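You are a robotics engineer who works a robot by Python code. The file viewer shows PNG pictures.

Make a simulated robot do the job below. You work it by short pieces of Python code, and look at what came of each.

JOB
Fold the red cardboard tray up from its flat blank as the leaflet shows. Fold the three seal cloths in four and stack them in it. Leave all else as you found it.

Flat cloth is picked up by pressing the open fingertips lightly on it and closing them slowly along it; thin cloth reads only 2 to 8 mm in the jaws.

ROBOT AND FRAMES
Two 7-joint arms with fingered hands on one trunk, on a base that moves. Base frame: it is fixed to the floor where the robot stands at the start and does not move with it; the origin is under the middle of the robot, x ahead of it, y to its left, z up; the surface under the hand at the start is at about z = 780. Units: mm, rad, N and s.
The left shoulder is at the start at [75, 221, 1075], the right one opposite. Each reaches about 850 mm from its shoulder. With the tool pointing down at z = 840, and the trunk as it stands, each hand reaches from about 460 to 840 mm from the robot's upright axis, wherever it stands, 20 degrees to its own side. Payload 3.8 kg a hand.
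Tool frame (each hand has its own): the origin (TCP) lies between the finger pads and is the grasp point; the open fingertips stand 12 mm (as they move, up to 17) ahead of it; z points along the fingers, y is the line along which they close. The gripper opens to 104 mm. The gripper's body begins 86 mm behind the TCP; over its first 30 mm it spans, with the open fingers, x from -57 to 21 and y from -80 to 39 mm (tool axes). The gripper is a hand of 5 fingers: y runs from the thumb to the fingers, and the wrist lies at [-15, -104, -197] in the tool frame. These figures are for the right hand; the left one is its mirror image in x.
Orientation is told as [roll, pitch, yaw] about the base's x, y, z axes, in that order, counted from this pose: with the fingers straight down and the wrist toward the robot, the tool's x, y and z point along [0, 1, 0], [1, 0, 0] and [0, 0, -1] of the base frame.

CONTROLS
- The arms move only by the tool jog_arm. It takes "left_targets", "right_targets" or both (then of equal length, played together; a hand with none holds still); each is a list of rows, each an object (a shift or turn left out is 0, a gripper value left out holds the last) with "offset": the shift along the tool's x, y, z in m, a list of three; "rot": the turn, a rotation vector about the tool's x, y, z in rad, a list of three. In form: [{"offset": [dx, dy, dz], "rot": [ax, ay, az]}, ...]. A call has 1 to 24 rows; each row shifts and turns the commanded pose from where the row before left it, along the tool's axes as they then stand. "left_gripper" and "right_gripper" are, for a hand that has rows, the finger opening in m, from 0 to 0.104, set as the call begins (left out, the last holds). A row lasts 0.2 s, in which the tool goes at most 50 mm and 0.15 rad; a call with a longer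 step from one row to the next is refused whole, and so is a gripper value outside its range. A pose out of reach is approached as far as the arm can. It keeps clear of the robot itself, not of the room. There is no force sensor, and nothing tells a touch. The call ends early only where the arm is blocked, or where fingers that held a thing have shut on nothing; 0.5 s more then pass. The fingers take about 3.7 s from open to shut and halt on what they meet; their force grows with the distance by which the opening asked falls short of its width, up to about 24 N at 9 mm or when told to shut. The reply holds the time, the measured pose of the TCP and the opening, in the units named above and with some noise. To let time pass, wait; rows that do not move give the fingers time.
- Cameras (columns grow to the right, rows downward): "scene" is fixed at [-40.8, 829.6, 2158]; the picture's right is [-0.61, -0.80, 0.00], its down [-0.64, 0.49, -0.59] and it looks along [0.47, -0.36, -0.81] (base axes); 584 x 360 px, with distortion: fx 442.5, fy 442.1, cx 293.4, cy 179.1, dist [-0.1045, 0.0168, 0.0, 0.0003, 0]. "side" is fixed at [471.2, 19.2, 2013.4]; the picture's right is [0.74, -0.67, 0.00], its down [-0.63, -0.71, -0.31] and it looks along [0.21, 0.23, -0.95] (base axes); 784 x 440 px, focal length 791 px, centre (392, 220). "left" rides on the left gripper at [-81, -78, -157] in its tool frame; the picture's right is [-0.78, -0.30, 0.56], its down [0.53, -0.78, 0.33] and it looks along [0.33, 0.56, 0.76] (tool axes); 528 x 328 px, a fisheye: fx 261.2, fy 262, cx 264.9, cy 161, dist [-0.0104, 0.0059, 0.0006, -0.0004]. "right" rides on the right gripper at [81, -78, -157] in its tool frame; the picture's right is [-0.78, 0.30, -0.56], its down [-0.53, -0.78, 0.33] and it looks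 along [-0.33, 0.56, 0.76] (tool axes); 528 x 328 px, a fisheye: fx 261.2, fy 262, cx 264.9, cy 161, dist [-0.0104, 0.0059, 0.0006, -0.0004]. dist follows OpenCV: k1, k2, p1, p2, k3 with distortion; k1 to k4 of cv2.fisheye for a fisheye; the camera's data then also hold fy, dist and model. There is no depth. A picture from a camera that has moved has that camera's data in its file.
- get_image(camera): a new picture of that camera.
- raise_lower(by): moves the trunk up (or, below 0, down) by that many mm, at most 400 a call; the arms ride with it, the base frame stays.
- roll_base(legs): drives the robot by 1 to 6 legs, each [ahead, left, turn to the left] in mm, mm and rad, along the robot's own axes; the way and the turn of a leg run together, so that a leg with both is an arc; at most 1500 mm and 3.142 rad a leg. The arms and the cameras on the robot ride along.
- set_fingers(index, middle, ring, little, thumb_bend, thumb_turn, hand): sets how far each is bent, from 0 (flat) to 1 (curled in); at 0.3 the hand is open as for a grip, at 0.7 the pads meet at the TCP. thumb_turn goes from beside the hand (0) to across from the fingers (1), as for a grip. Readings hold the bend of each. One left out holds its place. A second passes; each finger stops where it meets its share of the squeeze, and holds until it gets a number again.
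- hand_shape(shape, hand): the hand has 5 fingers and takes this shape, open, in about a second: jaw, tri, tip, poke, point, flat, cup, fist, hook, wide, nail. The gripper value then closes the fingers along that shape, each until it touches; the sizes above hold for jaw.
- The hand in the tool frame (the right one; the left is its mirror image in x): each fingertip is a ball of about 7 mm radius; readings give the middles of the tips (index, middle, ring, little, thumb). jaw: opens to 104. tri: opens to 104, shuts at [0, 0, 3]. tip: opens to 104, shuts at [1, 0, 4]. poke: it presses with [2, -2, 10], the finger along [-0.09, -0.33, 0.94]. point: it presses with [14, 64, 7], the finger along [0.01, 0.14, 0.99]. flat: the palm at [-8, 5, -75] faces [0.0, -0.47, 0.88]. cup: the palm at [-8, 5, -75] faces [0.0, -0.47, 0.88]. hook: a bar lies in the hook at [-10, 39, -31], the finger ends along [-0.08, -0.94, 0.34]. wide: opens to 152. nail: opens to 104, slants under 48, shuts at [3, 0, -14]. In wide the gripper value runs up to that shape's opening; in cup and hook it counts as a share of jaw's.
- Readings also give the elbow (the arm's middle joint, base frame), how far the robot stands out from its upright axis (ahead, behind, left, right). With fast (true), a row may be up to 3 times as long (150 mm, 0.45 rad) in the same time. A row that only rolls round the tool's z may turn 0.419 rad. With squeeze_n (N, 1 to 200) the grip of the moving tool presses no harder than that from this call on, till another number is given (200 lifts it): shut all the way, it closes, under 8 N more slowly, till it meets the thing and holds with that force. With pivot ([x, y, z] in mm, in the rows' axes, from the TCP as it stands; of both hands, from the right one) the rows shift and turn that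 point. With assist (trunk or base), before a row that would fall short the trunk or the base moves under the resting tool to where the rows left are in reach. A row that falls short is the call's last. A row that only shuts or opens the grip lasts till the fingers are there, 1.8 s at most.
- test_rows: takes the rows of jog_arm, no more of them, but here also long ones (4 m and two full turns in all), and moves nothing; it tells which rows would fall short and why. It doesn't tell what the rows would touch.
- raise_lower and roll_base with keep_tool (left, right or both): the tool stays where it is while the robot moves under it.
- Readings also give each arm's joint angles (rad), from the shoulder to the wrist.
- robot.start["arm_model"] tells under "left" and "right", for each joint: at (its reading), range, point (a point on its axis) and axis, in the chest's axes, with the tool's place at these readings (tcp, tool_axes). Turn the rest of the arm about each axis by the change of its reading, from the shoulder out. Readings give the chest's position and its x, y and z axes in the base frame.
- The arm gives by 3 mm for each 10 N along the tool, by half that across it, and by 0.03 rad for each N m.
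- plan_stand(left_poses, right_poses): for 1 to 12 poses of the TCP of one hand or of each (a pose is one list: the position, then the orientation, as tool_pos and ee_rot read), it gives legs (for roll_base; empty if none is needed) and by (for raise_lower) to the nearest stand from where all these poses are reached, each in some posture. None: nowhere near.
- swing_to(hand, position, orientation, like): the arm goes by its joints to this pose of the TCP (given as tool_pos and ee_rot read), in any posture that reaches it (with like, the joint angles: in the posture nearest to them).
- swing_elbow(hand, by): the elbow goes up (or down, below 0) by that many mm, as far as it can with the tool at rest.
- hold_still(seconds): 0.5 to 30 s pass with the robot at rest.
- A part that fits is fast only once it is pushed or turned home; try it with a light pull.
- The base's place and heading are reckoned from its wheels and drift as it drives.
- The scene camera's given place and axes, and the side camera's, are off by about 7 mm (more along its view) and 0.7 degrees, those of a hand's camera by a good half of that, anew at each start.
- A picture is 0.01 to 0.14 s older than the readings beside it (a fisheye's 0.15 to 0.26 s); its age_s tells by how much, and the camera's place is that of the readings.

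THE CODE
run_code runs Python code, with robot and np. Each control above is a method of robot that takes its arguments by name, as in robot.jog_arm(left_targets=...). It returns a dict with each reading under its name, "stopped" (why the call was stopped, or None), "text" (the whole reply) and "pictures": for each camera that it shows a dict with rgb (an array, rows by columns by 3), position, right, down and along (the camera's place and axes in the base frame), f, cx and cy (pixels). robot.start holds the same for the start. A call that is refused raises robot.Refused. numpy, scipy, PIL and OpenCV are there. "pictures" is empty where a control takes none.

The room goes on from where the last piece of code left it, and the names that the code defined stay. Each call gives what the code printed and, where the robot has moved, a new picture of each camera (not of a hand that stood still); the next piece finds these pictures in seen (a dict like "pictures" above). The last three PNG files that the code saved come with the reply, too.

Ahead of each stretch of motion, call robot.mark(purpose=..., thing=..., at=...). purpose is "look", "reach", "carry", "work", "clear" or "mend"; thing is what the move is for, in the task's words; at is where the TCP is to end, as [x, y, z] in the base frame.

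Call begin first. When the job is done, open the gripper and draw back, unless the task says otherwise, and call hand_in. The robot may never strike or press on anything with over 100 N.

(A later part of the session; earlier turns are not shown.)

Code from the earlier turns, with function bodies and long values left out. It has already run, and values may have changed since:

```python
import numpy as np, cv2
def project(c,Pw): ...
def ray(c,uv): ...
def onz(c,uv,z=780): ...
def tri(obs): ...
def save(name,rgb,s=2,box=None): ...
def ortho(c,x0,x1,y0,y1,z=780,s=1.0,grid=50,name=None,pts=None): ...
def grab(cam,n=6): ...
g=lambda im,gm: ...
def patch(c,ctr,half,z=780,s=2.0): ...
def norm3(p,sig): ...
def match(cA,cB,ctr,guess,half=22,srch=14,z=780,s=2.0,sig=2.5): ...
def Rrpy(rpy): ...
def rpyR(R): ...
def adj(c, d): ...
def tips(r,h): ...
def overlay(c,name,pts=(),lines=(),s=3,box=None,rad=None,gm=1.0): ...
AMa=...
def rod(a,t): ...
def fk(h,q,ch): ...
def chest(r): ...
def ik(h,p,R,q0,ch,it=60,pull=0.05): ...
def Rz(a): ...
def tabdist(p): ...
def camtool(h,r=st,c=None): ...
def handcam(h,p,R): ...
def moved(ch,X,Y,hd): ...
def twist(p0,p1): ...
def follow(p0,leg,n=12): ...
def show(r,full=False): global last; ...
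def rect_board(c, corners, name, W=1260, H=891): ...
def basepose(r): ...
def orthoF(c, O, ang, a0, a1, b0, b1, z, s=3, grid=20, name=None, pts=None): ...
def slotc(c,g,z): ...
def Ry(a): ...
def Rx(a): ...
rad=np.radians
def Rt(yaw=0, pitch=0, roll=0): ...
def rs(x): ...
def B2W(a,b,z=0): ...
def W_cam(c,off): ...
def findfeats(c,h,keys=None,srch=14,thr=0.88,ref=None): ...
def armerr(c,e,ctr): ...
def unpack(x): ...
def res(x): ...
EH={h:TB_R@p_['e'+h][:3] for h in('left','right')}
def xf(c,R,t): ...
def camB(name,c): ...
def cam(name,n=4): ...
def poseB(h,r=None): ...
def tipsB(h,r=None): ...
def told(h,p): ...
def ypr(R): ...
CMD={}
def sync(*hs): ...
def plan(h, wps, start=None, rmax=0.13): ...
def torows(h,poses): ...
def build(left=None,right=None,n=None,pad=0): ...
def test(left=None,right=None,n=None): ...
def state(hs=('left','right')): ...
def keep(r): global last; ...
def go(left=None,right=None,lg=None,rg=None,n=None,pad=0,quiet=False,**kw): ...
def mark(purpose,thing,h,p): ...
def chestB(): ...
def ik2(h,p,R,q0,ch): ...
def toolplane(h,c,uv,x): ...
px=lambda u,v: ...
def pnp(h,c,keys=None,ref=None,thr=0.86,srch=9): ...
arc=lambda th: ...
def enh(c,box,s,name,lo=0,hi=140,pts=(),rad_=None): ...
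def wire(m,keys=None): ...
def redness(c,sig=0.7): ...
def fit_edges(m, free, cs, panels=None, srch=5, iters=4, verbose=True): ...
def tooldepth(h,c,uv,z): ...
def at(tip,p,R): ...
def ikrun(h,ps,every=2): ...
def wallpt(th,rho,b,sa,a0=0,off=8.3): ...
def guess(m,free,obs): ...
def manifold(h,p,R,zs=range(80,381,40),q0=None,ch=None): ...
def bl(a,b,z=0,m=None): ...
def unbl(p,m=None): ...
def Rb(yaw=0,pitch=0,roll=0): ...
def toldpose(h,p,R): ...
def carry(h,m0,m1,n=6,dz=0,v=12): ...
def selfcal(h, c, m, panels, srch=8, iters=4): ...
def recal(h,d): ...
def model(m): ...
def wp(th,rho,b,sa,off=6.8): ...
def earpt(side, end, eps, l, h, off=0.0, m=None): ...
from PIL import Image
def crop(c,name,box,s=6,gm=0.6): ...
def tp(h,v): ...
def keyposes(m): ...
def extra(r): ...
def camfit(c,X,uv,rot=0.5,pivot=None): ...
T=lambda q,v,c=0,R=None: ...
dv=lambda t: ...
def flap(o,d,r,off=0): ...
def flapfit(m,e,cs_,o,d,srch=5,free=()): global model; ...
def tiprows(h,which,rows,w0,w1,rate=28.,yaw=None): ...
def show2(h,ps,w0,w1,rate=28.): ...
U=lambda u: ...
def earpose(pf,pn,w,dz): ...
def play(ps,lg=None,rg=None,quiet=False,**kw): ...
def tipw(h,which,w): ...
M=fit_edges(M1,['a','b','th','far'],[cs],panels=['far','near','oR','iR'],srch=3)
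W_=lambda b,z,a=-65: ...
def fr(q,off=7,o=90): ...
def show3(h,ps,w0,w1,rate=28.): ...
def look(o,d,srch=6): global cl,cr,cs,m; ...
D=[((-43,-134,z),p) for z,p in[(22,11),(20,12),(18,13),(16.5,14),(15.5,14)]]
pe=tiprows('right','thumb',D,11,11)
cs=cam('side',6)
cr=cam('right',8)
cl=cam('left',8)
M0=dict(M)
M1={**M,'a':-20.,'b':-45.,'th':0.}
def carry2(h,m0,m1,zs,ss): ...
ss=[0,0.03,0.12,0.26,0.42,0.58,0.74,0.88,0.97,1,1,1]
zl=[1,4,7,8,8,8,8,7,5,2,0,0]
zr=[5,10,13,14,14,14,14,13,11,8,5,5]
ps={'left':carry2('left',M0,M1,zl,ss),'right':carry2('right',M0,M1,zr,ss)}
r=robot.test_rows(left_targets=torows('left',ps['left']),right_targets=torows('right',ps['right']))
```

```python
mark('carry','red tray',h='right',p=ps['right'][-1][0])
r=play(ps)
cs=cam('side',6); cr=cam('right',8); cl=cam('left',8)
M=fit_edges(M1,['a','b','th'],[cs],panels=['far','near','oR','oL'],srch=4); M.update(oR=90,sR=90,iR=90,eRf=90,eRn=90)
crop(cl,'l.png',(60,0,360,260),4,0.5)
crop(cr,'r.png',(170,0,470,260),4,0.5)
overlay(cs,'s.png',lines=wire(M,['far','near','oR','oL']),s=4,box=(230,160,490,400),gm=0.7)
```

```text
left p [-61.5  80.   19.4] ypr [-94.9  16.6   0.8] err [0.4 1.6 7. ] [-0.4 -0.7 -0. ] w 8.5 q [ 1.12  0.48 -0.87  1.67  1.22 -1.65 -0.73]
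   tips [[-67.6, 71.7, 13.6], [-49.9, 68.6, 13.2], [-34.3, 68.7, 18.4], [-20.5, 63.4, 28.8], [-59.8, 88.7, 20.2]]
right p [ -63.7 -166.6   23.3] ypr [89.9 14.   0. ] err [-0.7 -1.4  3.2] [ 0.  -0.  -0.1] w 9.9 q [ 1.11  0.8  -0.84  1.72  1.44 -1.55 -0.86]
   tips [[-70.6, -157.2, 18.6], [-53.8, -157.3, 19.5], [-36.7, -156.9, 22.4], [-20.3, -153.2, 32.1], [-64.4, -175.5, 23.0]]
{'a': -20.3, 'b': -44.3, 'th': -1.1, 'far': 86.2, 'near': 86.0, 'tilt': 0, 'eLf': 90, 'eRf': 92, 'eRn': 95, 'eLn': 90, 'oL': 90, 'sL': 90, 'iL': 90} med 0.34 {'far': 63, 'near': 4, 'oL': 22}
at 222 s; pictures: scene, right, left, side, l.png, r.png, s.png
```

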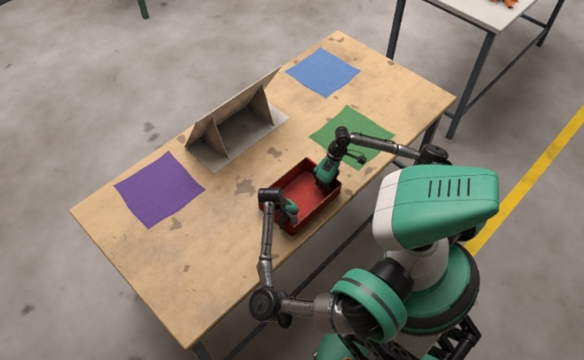

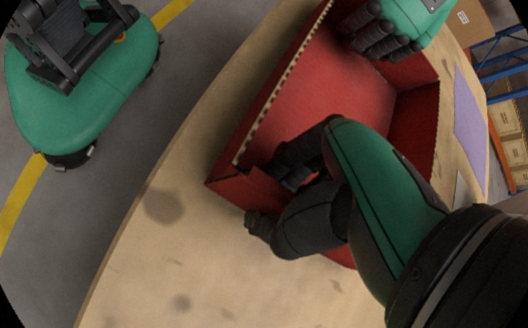

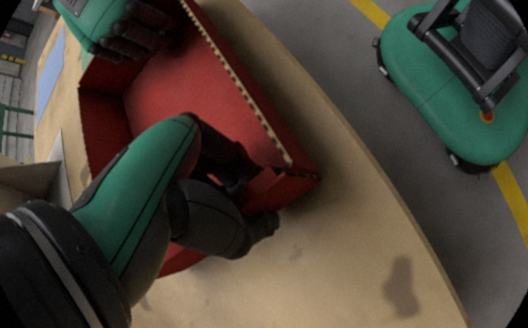

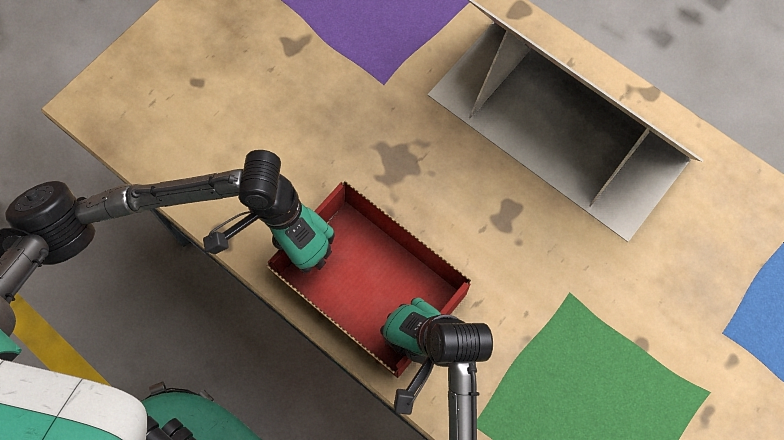

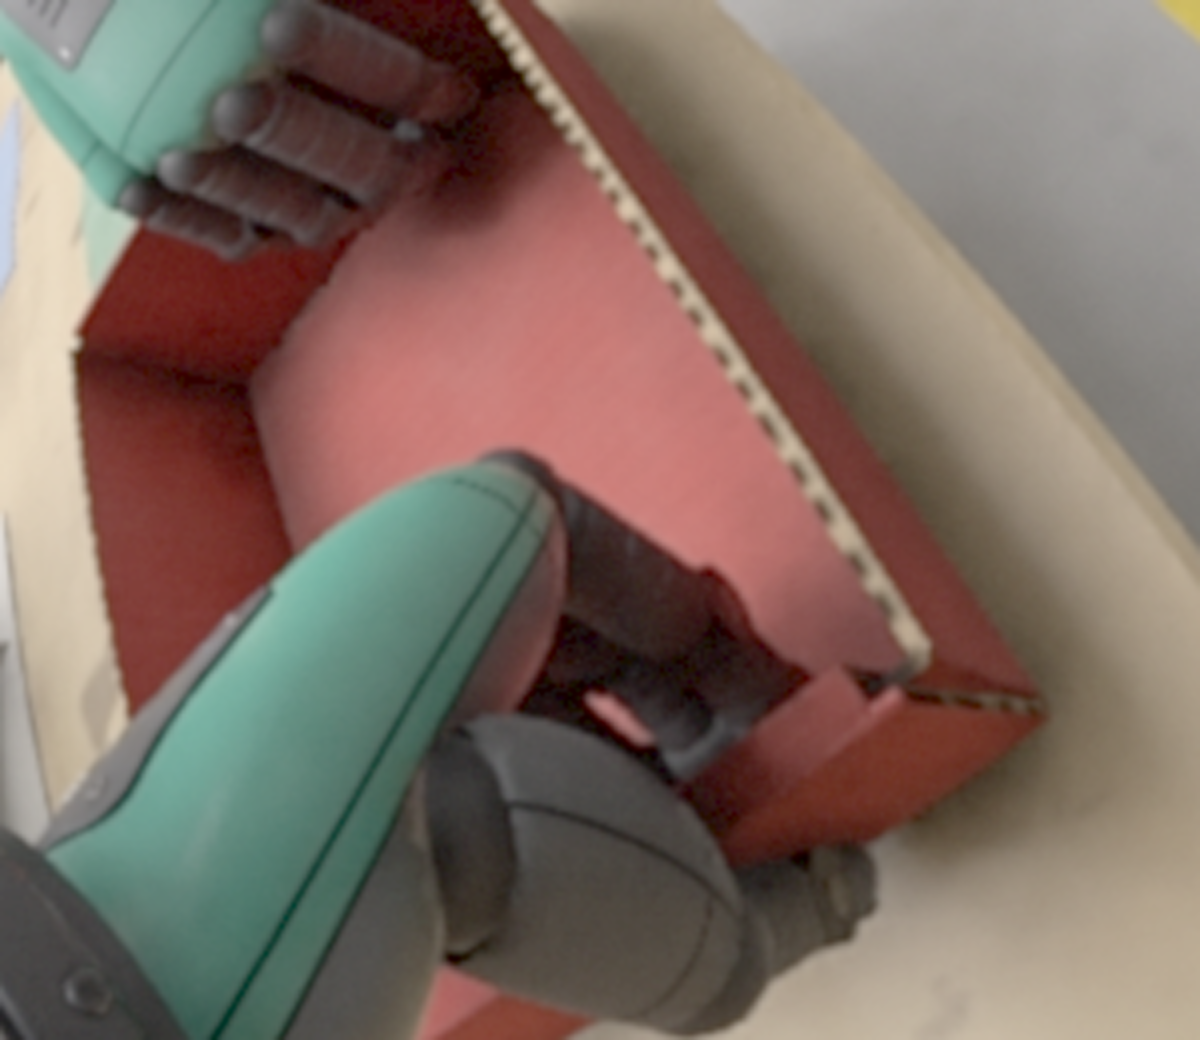

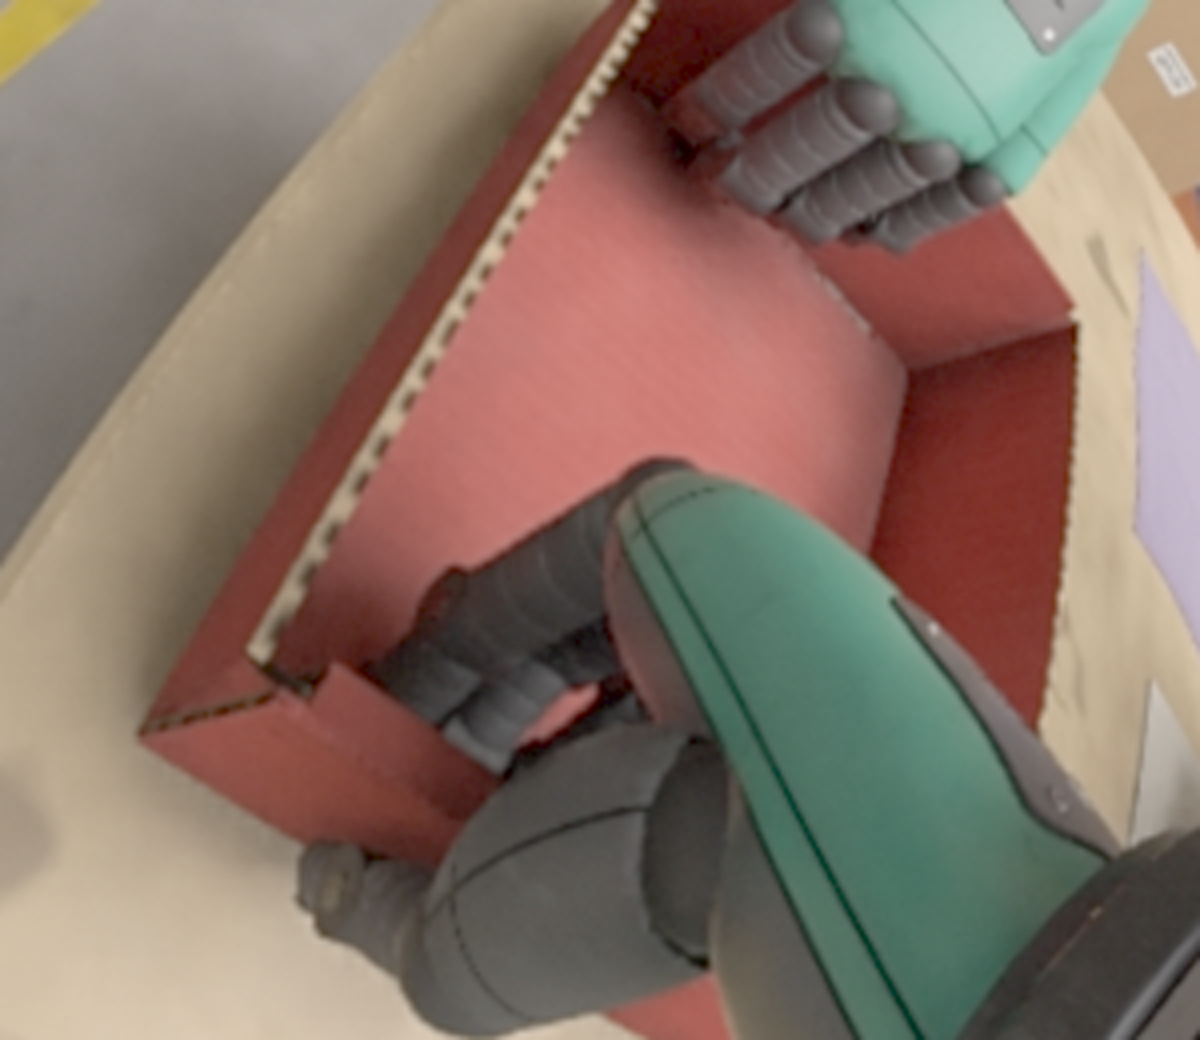

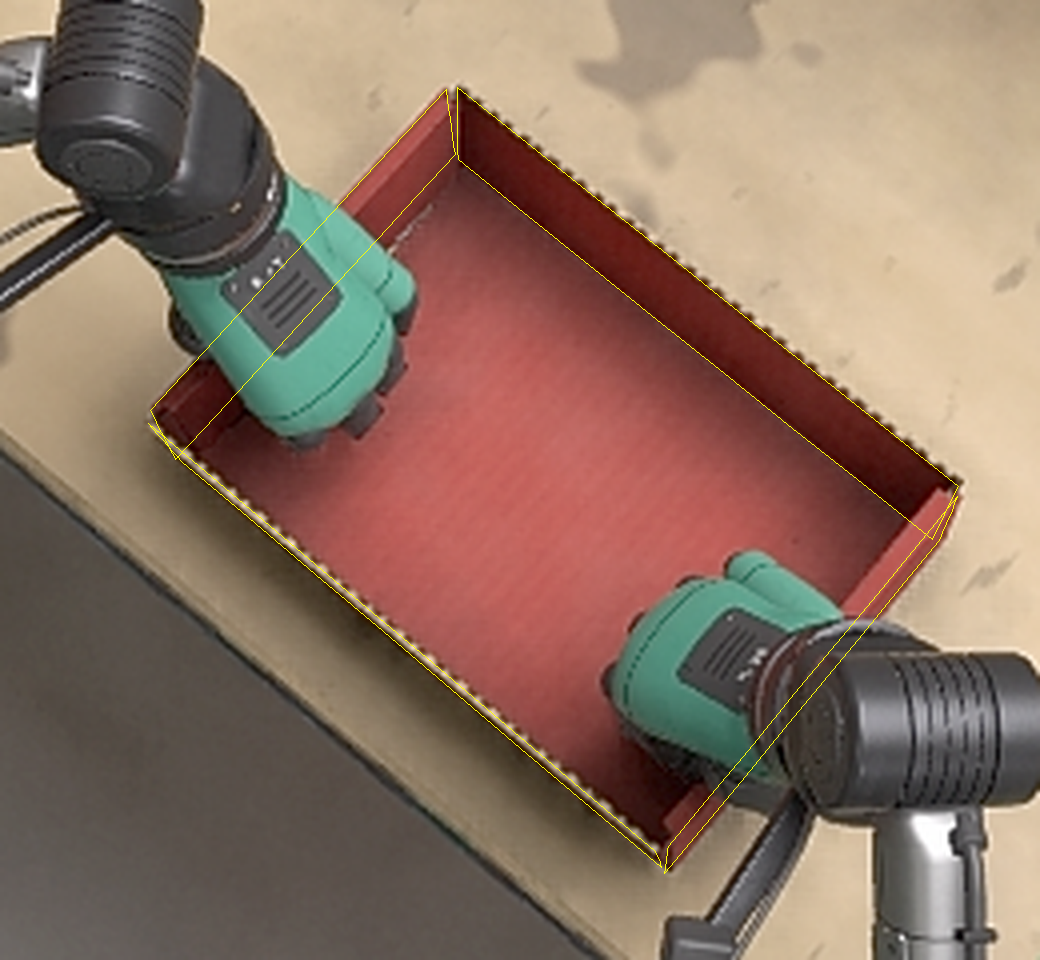

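```python
ps={}
for h,z0 in(('left',0),('right',0)):
    p,R=CMD[h]; ps[h]=[(p+[0,0,dz],R) for dz in(0,1,3,8,15,22,26,26)]
mark('clear','red tray',h='right',p=ps['right'][-1][0])
r=play(ps,lg=44,rg=44)
cs=cam('side',6); cr=cam('right',8); cl=cam('left',8)
crop(cl,'l.png',(60,0,360,260),4,0.5)
crop(cr,'r.png',(170,0,470,260),4,0.5)
overlay(cs,'s.png',s=4,box=(230,160,490,400),gm=0.7)
```

```text
left p [-61.9  77.7  43.9] ypr [-95.1  16.8   0.5] err [ 0.1 -0.7  5.5] [-0.3 -0.5 -0.2] w 44.9 q [ 1.16  0.46 -0.85  1.68  1.24 -1.7  -0.7 ]
   tips [[-70.0, 51.2, 31.9], [-53.2, 50.3, 31.9], [-37.6, 46.8, 35.4], [-23.4, 39.2, 46.9], [-59.2, 106.5, 50.6]]
right p [ -63.2 -165.1   46.6] ypr [90.1 14.   0. ] err [-0.2  0.2  0.5] [-0.  -0.   0.1] w 44.5 q [ 1.15  0.8  -0.82  1.73  1.47 -1.6  -0.83]
   tips [[-69.4, -138.5, 35.7], [-52.0, -137.8, 35.9], [-36.4, -136.6, 39.2], [-21.7, -132.1, 50.9], [-63.0, -195.2, 51.2]]
at 225 s; pictures: scene, right, left, side, l.png, r.png, s.png
```

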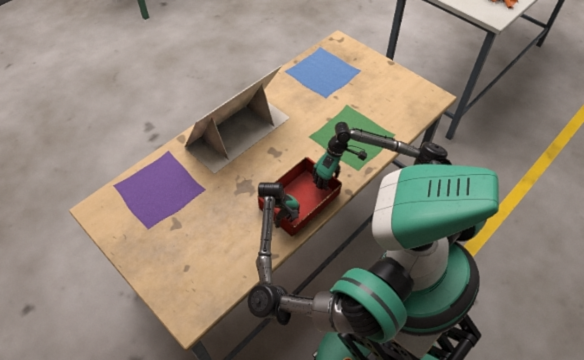

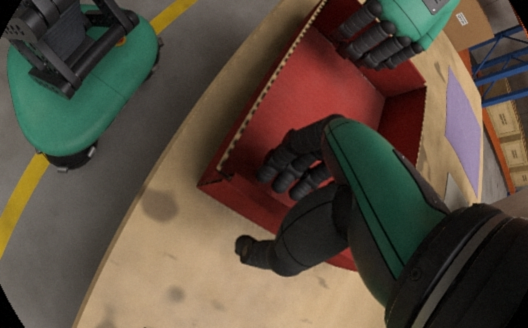

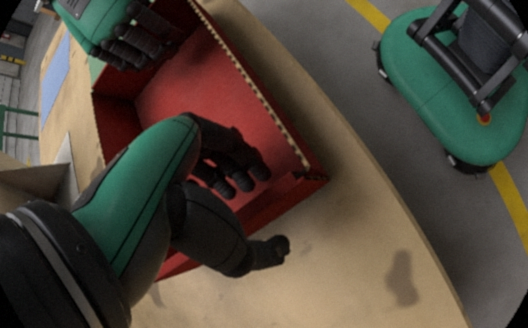

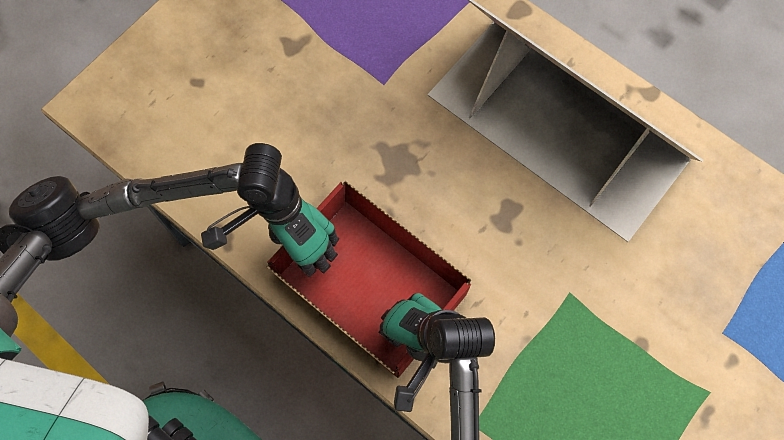

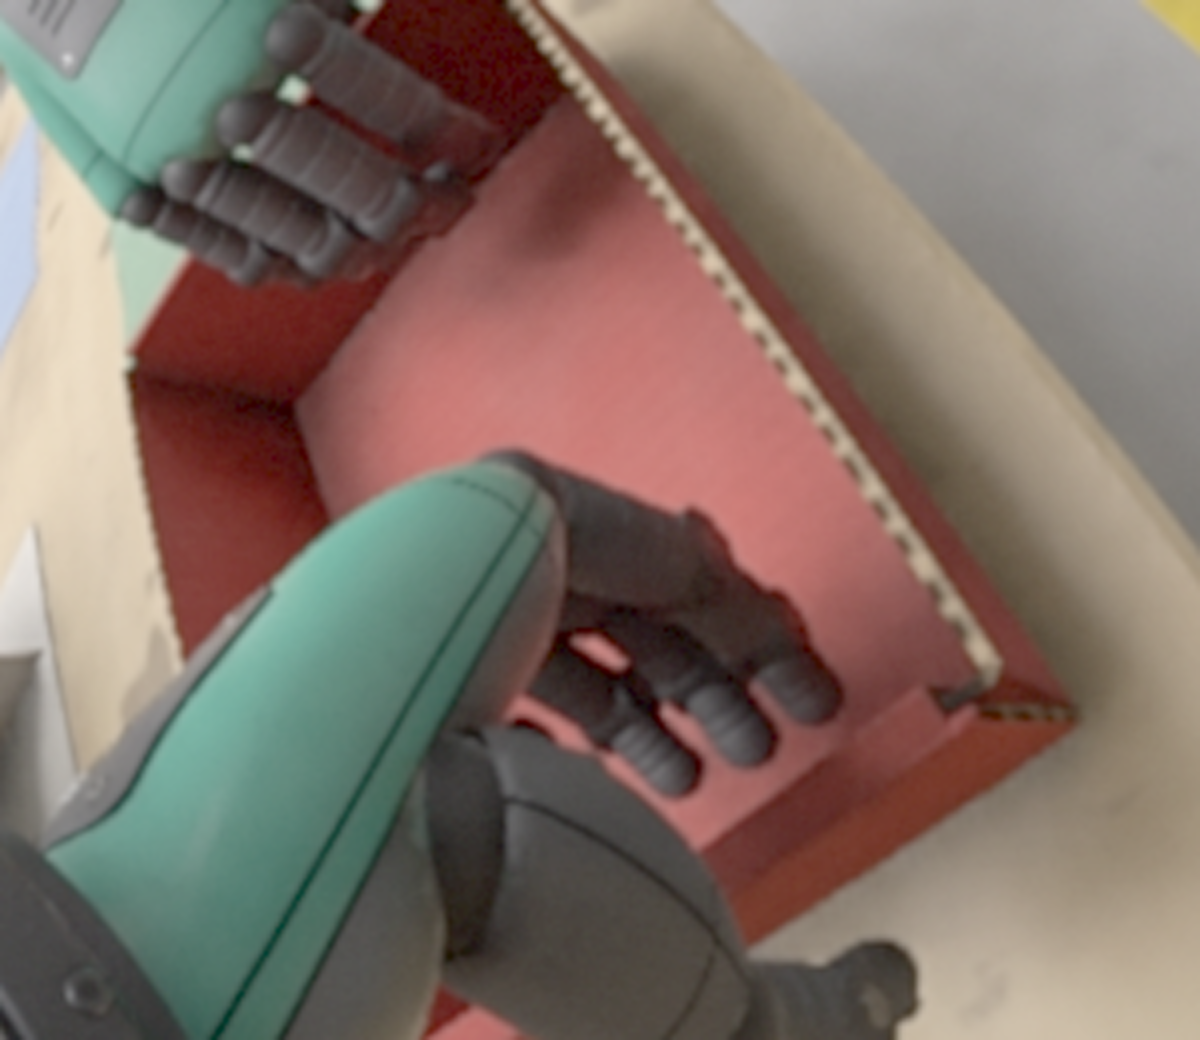

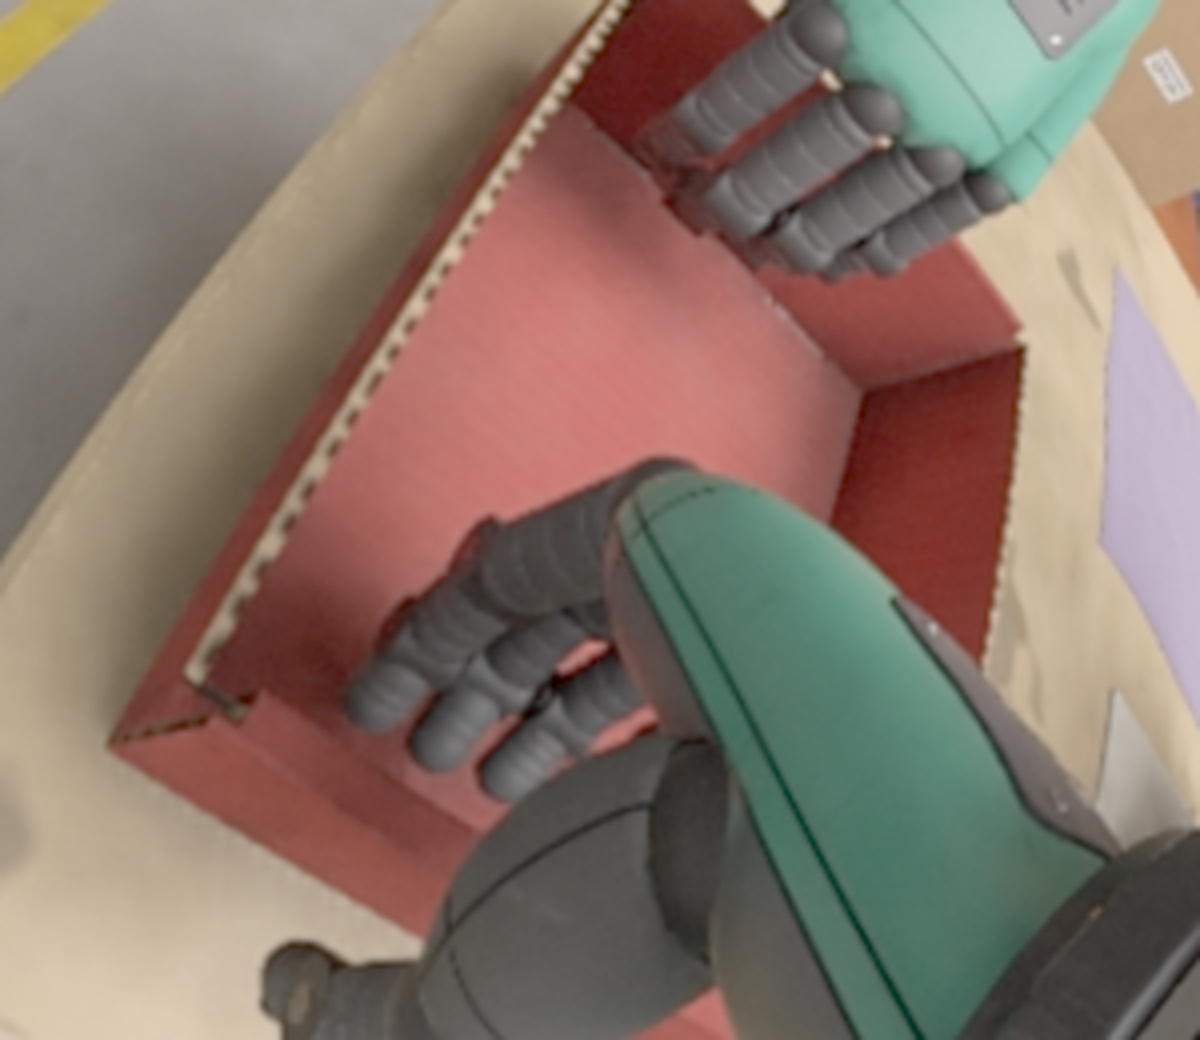

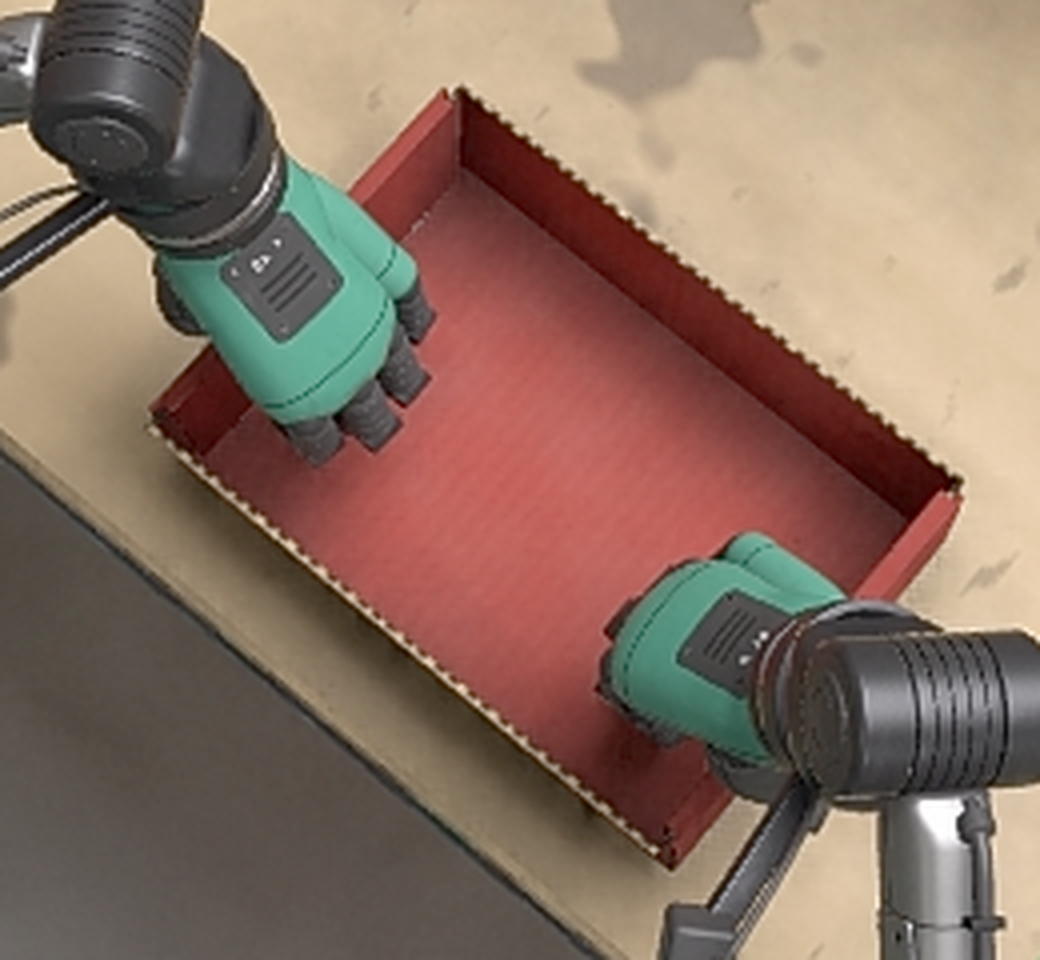

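```python
cr=cam('right',16); cl=cam('left',16)
def cr2(c,name,box,s,gm,lines=(),pts=()): return overlay(c,name,lines=lines,pts=pts,s=s,box=box,gm=gm)
ims=[cr2(cl,None,(280,150,340,200),14,0.45),cr2(cr,None,(190,150,250,200),14,0.45)]
im=Image.new('RGB',(1680,700)); im.paste(ims[0],(0,0)); im.paste(ims[1],(840,0)); im.save('a.png')
ims=[cr2(cl,None,(85,50,175,125),9,0.45),cr2(cr,None,(345,50,435,125),9,0.45)]
im=Image.new('RGB',(1620,675)); im.paste(ims[0],(0,0)); im.paste(ims[1],(810,0)); im.save('b.png')
```

```text
at 225 s; pictures: a.png, b.png
```

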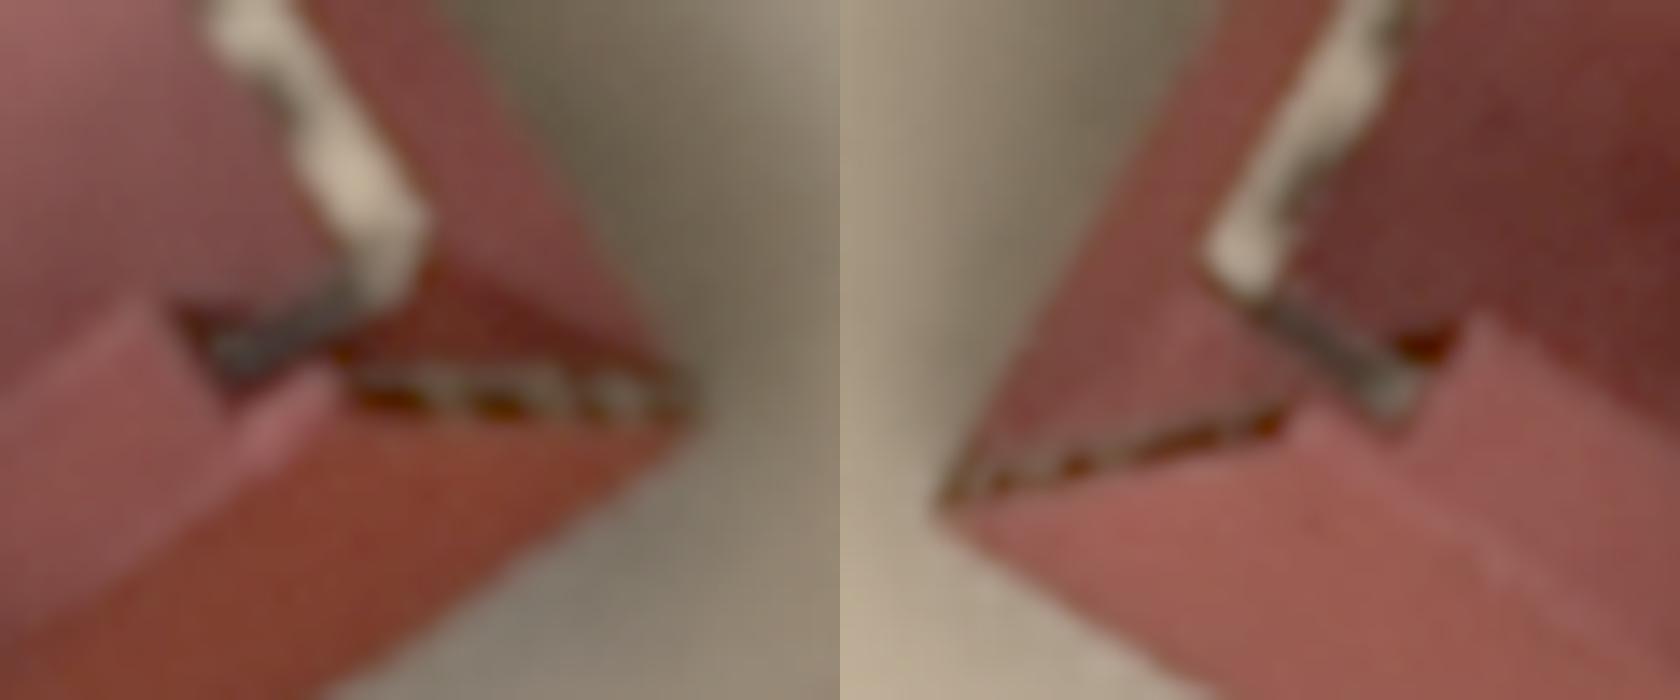

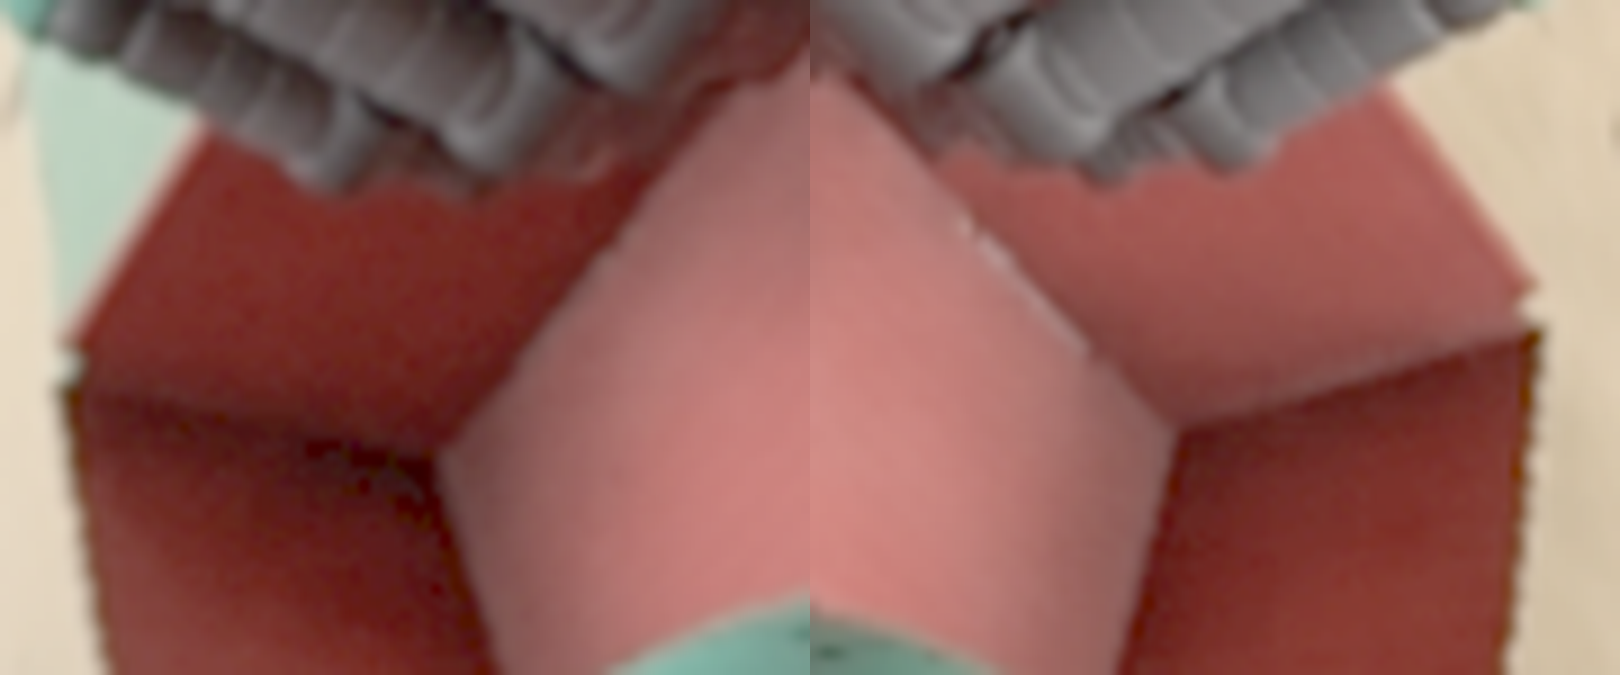

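```python
def ona(c,uv,a):
    p=unbl(c['position']); v=ray(c,uv)[0]@Rz(rad(M['th'])); return p+v*(a-p[0])/v[0]
def px(box,s,u,v): return np.array([box[0]+(u+.5)/s-.5,box[1]+(v+.5)/s-.5])
for c,box,P in((cl,(280,150),[(150,296),(232,420),(322,362),(700,415)]),(cr,(190,150),[(1483-840,312),(1400-840,440),(1312-840,400),(930-840,515)])):
    print('cam',np.round(unbl(c['position'])))
    for (u,v),a in zip(P,(-82,-82,-85.5,-85.5)): print(np.round(ona(c,px(box,14,u,v),a),1), np.round(unbl(onz(c,px(box,14,u,v),77.5 if u not in(700,90) else 1)),1))
# foot of inner walls
for c,box,P in((cl,(85,50),[(435,460),(520,360),(620,240),(720,110)]),(cr,(345,50),[(1178-810,432),(1095-810,352),(960-810,205),(900-810,130)])):
    print([np.round(unbl(onz(c,px(box,9,u,v),3)),1).tolist() for u,v in P])
```

```text
cam [-125.  157.  215.]
[-82.  115.2  64.1] [-85.8 118.9  77.5]
[-82.  121.9  63.9] [-85.9 125.1  77.5]
[-85.5 121.   58.6] [-90.3 125.4  77.5]
[-85.5 121.4 -17.1] [-88.6 124.2   1. ]
cam [-120. -161.  220.]
[ -82.  -119.7   82.7] [ -80.6 -118.2   77.5]
[ -82.  -125.7   81.3] [ -81.  -124.8   77.5]
[ -85.5 -125.9   79.2] [ -85.1 -125.4   77.5]
[ -85.5 -127.9   12.8] [ -83.5 -126.1    1. ]
[[79.1, -132.6, 3.0], [53.7, -130.5, 3.0], [25.9, -129.5, 3.0], [-0.8, -131.3, 3.0]]
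[[84.6, 130.3, 3.0], [61.5, 127.4, 3.0], [26.0, 127.3, 3.0], [10.5, 129.6, 3.0]]
at 225 s; pictures: none, as the robot has not moved
```

```python
sync()
wp={}
for h,sg in(('left',1),('right',-1)):
    p,R=CMD[h]; R2=Rb(-90*sg,-6); ix=tp(h,[-2.5,28.5,4])   # between index and middle tip
    top=lambda z:at(ix,bl(-14,124.5*sg,z),R2)
    wp[h]=[(p+[3,0,44],Rb(-92*sg,10),20,12),(top(97)+[-6,-6*sg,2],R2,16,10),(top(88),R2,8)]
    globals()['top_'+h]=[top(z) for z in(83,79,77,77,77)]; globals()['Rtop_'+h]=R2
test(**wp)
mark('reach','end walls of the red tray',h='right',p=wp['right'][-1][0])
go(**wp,pad=1)
for h in wp: print(h,np.round(unbl(tipsB(h)),1).tolist())
cr=cam('right',4); cl=cam('left',4)
ims=[cr2(cl,None,(180,110,360,270),4,0.5),cr2(cr,None,(170,110,350,270),4,0.5)]
im=Image.new('RGB',(1440,640)); im.paste(ims[0],(0,0)); im.paste(ims[1],(720,0)); im.save('a.png')
```

```text
7 rows: every row is in reach
left fingertips at the last pose, as now bent (base frame): [[633.0, 365.0, 867.0], [650.0, 368.0, 867.0], [667.0, 370.0, 871.0], [681.0, 371.0, 883.0], [630.0, 424.0, 863.0]]
right fingertips at the last pose, as now bent (base frame): [[676.0, 120.0, 867.0], [693.0, 123.0, 867.0], [709.0, 125.0, 871.0], [724.0, 128.0, 883.0], [692.0, 63.0, 862.0]]
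left p [-34.  110.3  88.4] ypr [-90.8  -5.8  -0.1] err [-0.2  1.  -0.6] [0.2 0.1 0.3] w 44.9 q [ 1.06  0.57 -0.57  1.62  1.52 -1.58 -0.85]
   tips [[-40.3, 80.7, 87.8], [-23.5, 81.0, 87.4], [-7.6, 80.2, 91.2], [7.4, 78.5, 104.1], [-33.5, 139.5, 83.5]]
right p [ -39.7 -197.7   88.9] ypr [88.9 -6.3  0.3] err [ 0.  -0.4 -0.1] [0.3 0.3 0. ] w 44.5 q [ 1.09  0.87 -0.62  1.56  1.79 -1.55 -1.05]
   tips [[-45.4, -168.9, 87.9], [-27.9, -168.6, 88.3], [-12.3, -168.9, 91.7], [2.4, -169.1, 104.2], [-40.2, -227.4, 82.7]]
left [[-22.4, 124.6, 87.8], [-5.6, 125.2, 87.4], [10.3, 124.8, 91.2], [25.3, 123.3, 104.1], [-16.8, 183.6, 83.5]]
right [[-22.7, -125.0, 87.9], [-5.3, -124.4, 88.3], [10.3, -124.4, 91.7], [25.1, -124.3, 104.2], [-16.4, -183.5, 82.7]]
at 227 s; pictures: scene, right, left, side, a.png
```

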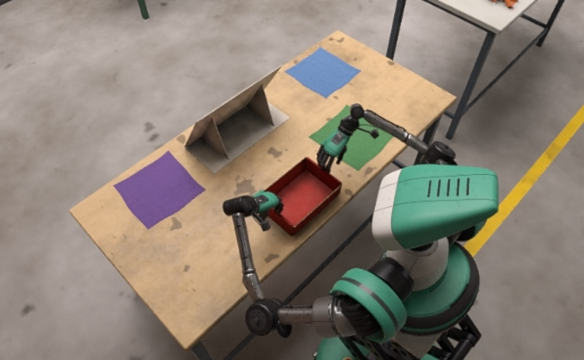

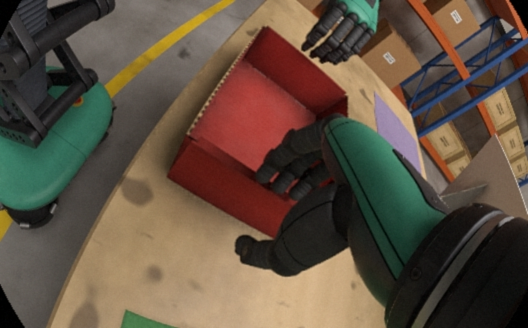

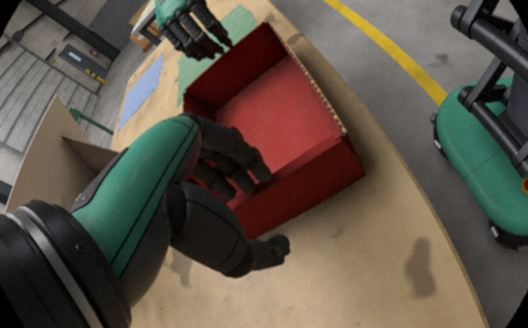

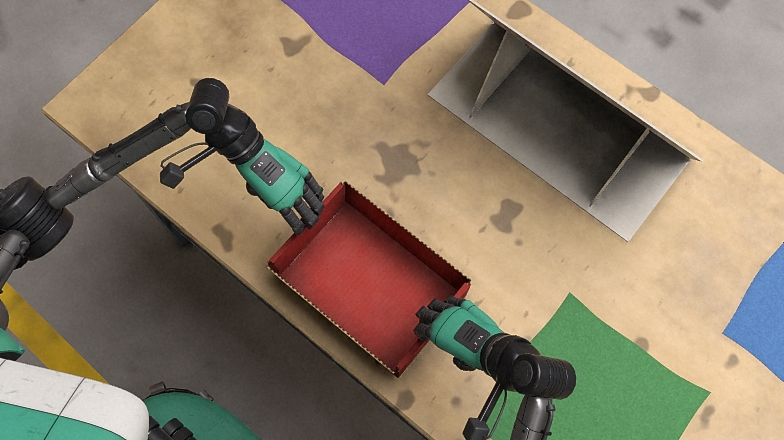

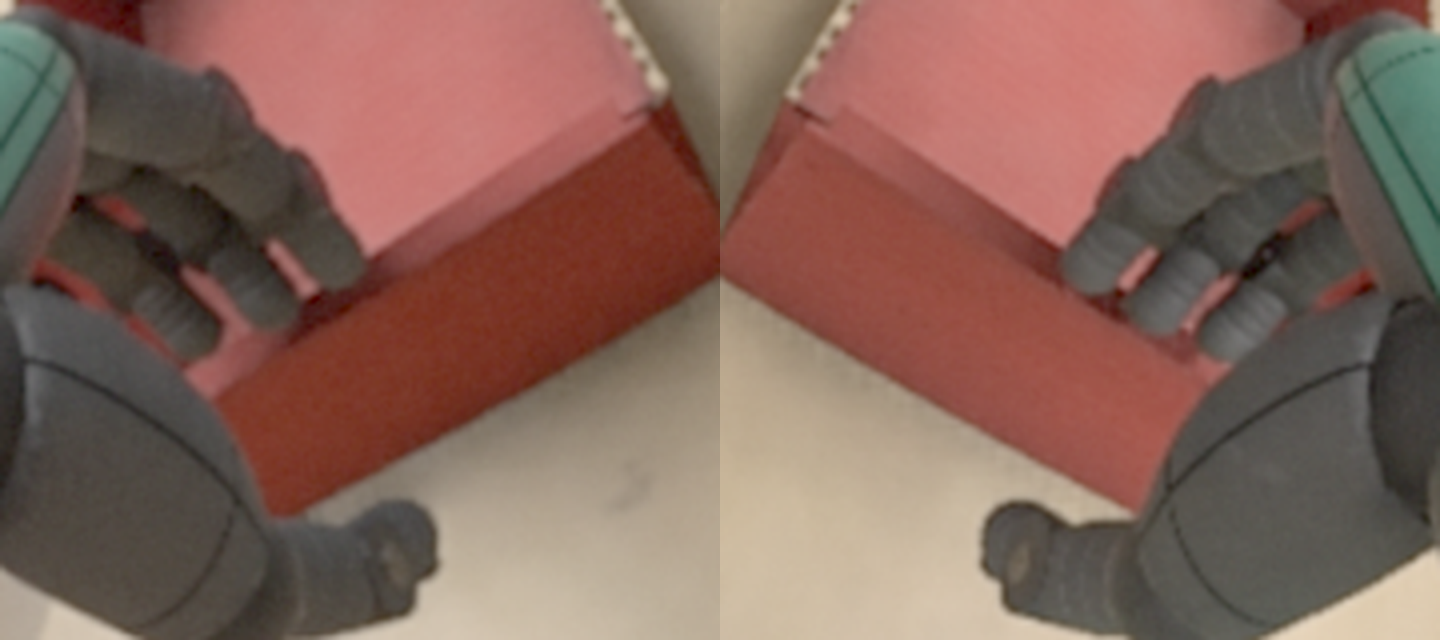

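```python
mark('work','end walls of the red tray',h='right',p=top_right[-1])
r=play({h:[(p,globals()['Rtop_'+h]) for p in globals()['top_'+h]] for h in('left','right')})
for h in wp: print(h,np.round(unbl(tipsB(h)),1).tolist(),last[h+'_bend'])
cr2_=cam('right',8); cl2_=cam('left',8); cs=cam('side',8); csc=cam('scene',8)
ims=[cr2(cl2_,None,(180,110,360,270),4,0.5),cr2(cr2_,None,(170,110,350,270),4,0.5)]
im=Image.new('RGB',(1440,640)); im.paste(ims[0],(0,0)); im.paste(ims[1],(720,0)); im.save('a.png')
ortho(cs,-200,620,-700,620,z=0,s=1.0,name='o1.png'); ortho(csc,-200,620,-1000,620,z=0,s=0.9,name='o2.png')
```

```text
left p [-34.7 109.9  84.1] ypr [-90.7  -6.7   0.2] err [-0.9  0.7  6.1] [-0.7 -0.2  0.4] w 44.2 q [ 1.04  0.57 -0.57  1.62  1.53 -1.56 -0.86]
   tips [[-40.9, 80.3, 83.9], [-24.1, 80.6, 83.6], [-8.2, 80.0, 87.6], [6.8, 78.5, 100.5], [-34.2, 139.1, 78.8]]
right p [ -40.  -196.9   87.5] ypr [88.7 -7.4 -0.3] err [-0.3  0.3  9.5] [ 1.4 -0.3 -0.3] w 44.2 q [ 1.07  0.87 -0.62  1.56  1.8  -1.53 -1.07]
   tips [[-45.5, -168.0, 87.0], [-28.1, -167.9, 87.6], [-12.5, -168.3, 91.2], [2.1, -168.8, 103.7], [-40.5, -226.6, 80.8]]
left [[-23.0, 124.1, 83.9], [-6.2, 124.8, 83.6], [9.7, 124.5, 87.6], [24.6, 123.3, 100.5], [-17.5, 183.1, 78.8]] [0.53, 0.53, 0.53, 0.53, 0.51, 1.0]
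right [[-22.8, -124.2, 87.0], [-5.4, -123.7, 87.6], [10.2, -123.9, 91.2], [24.8, -124.0, 103.7], [-16.8, -182.6, 80.8]] [0.53, 0.53, 0.53, 0.53, 0.52, 1.0]
at 228 s; pictures: scene, left, side, a.png, o1.png, o2.png
```

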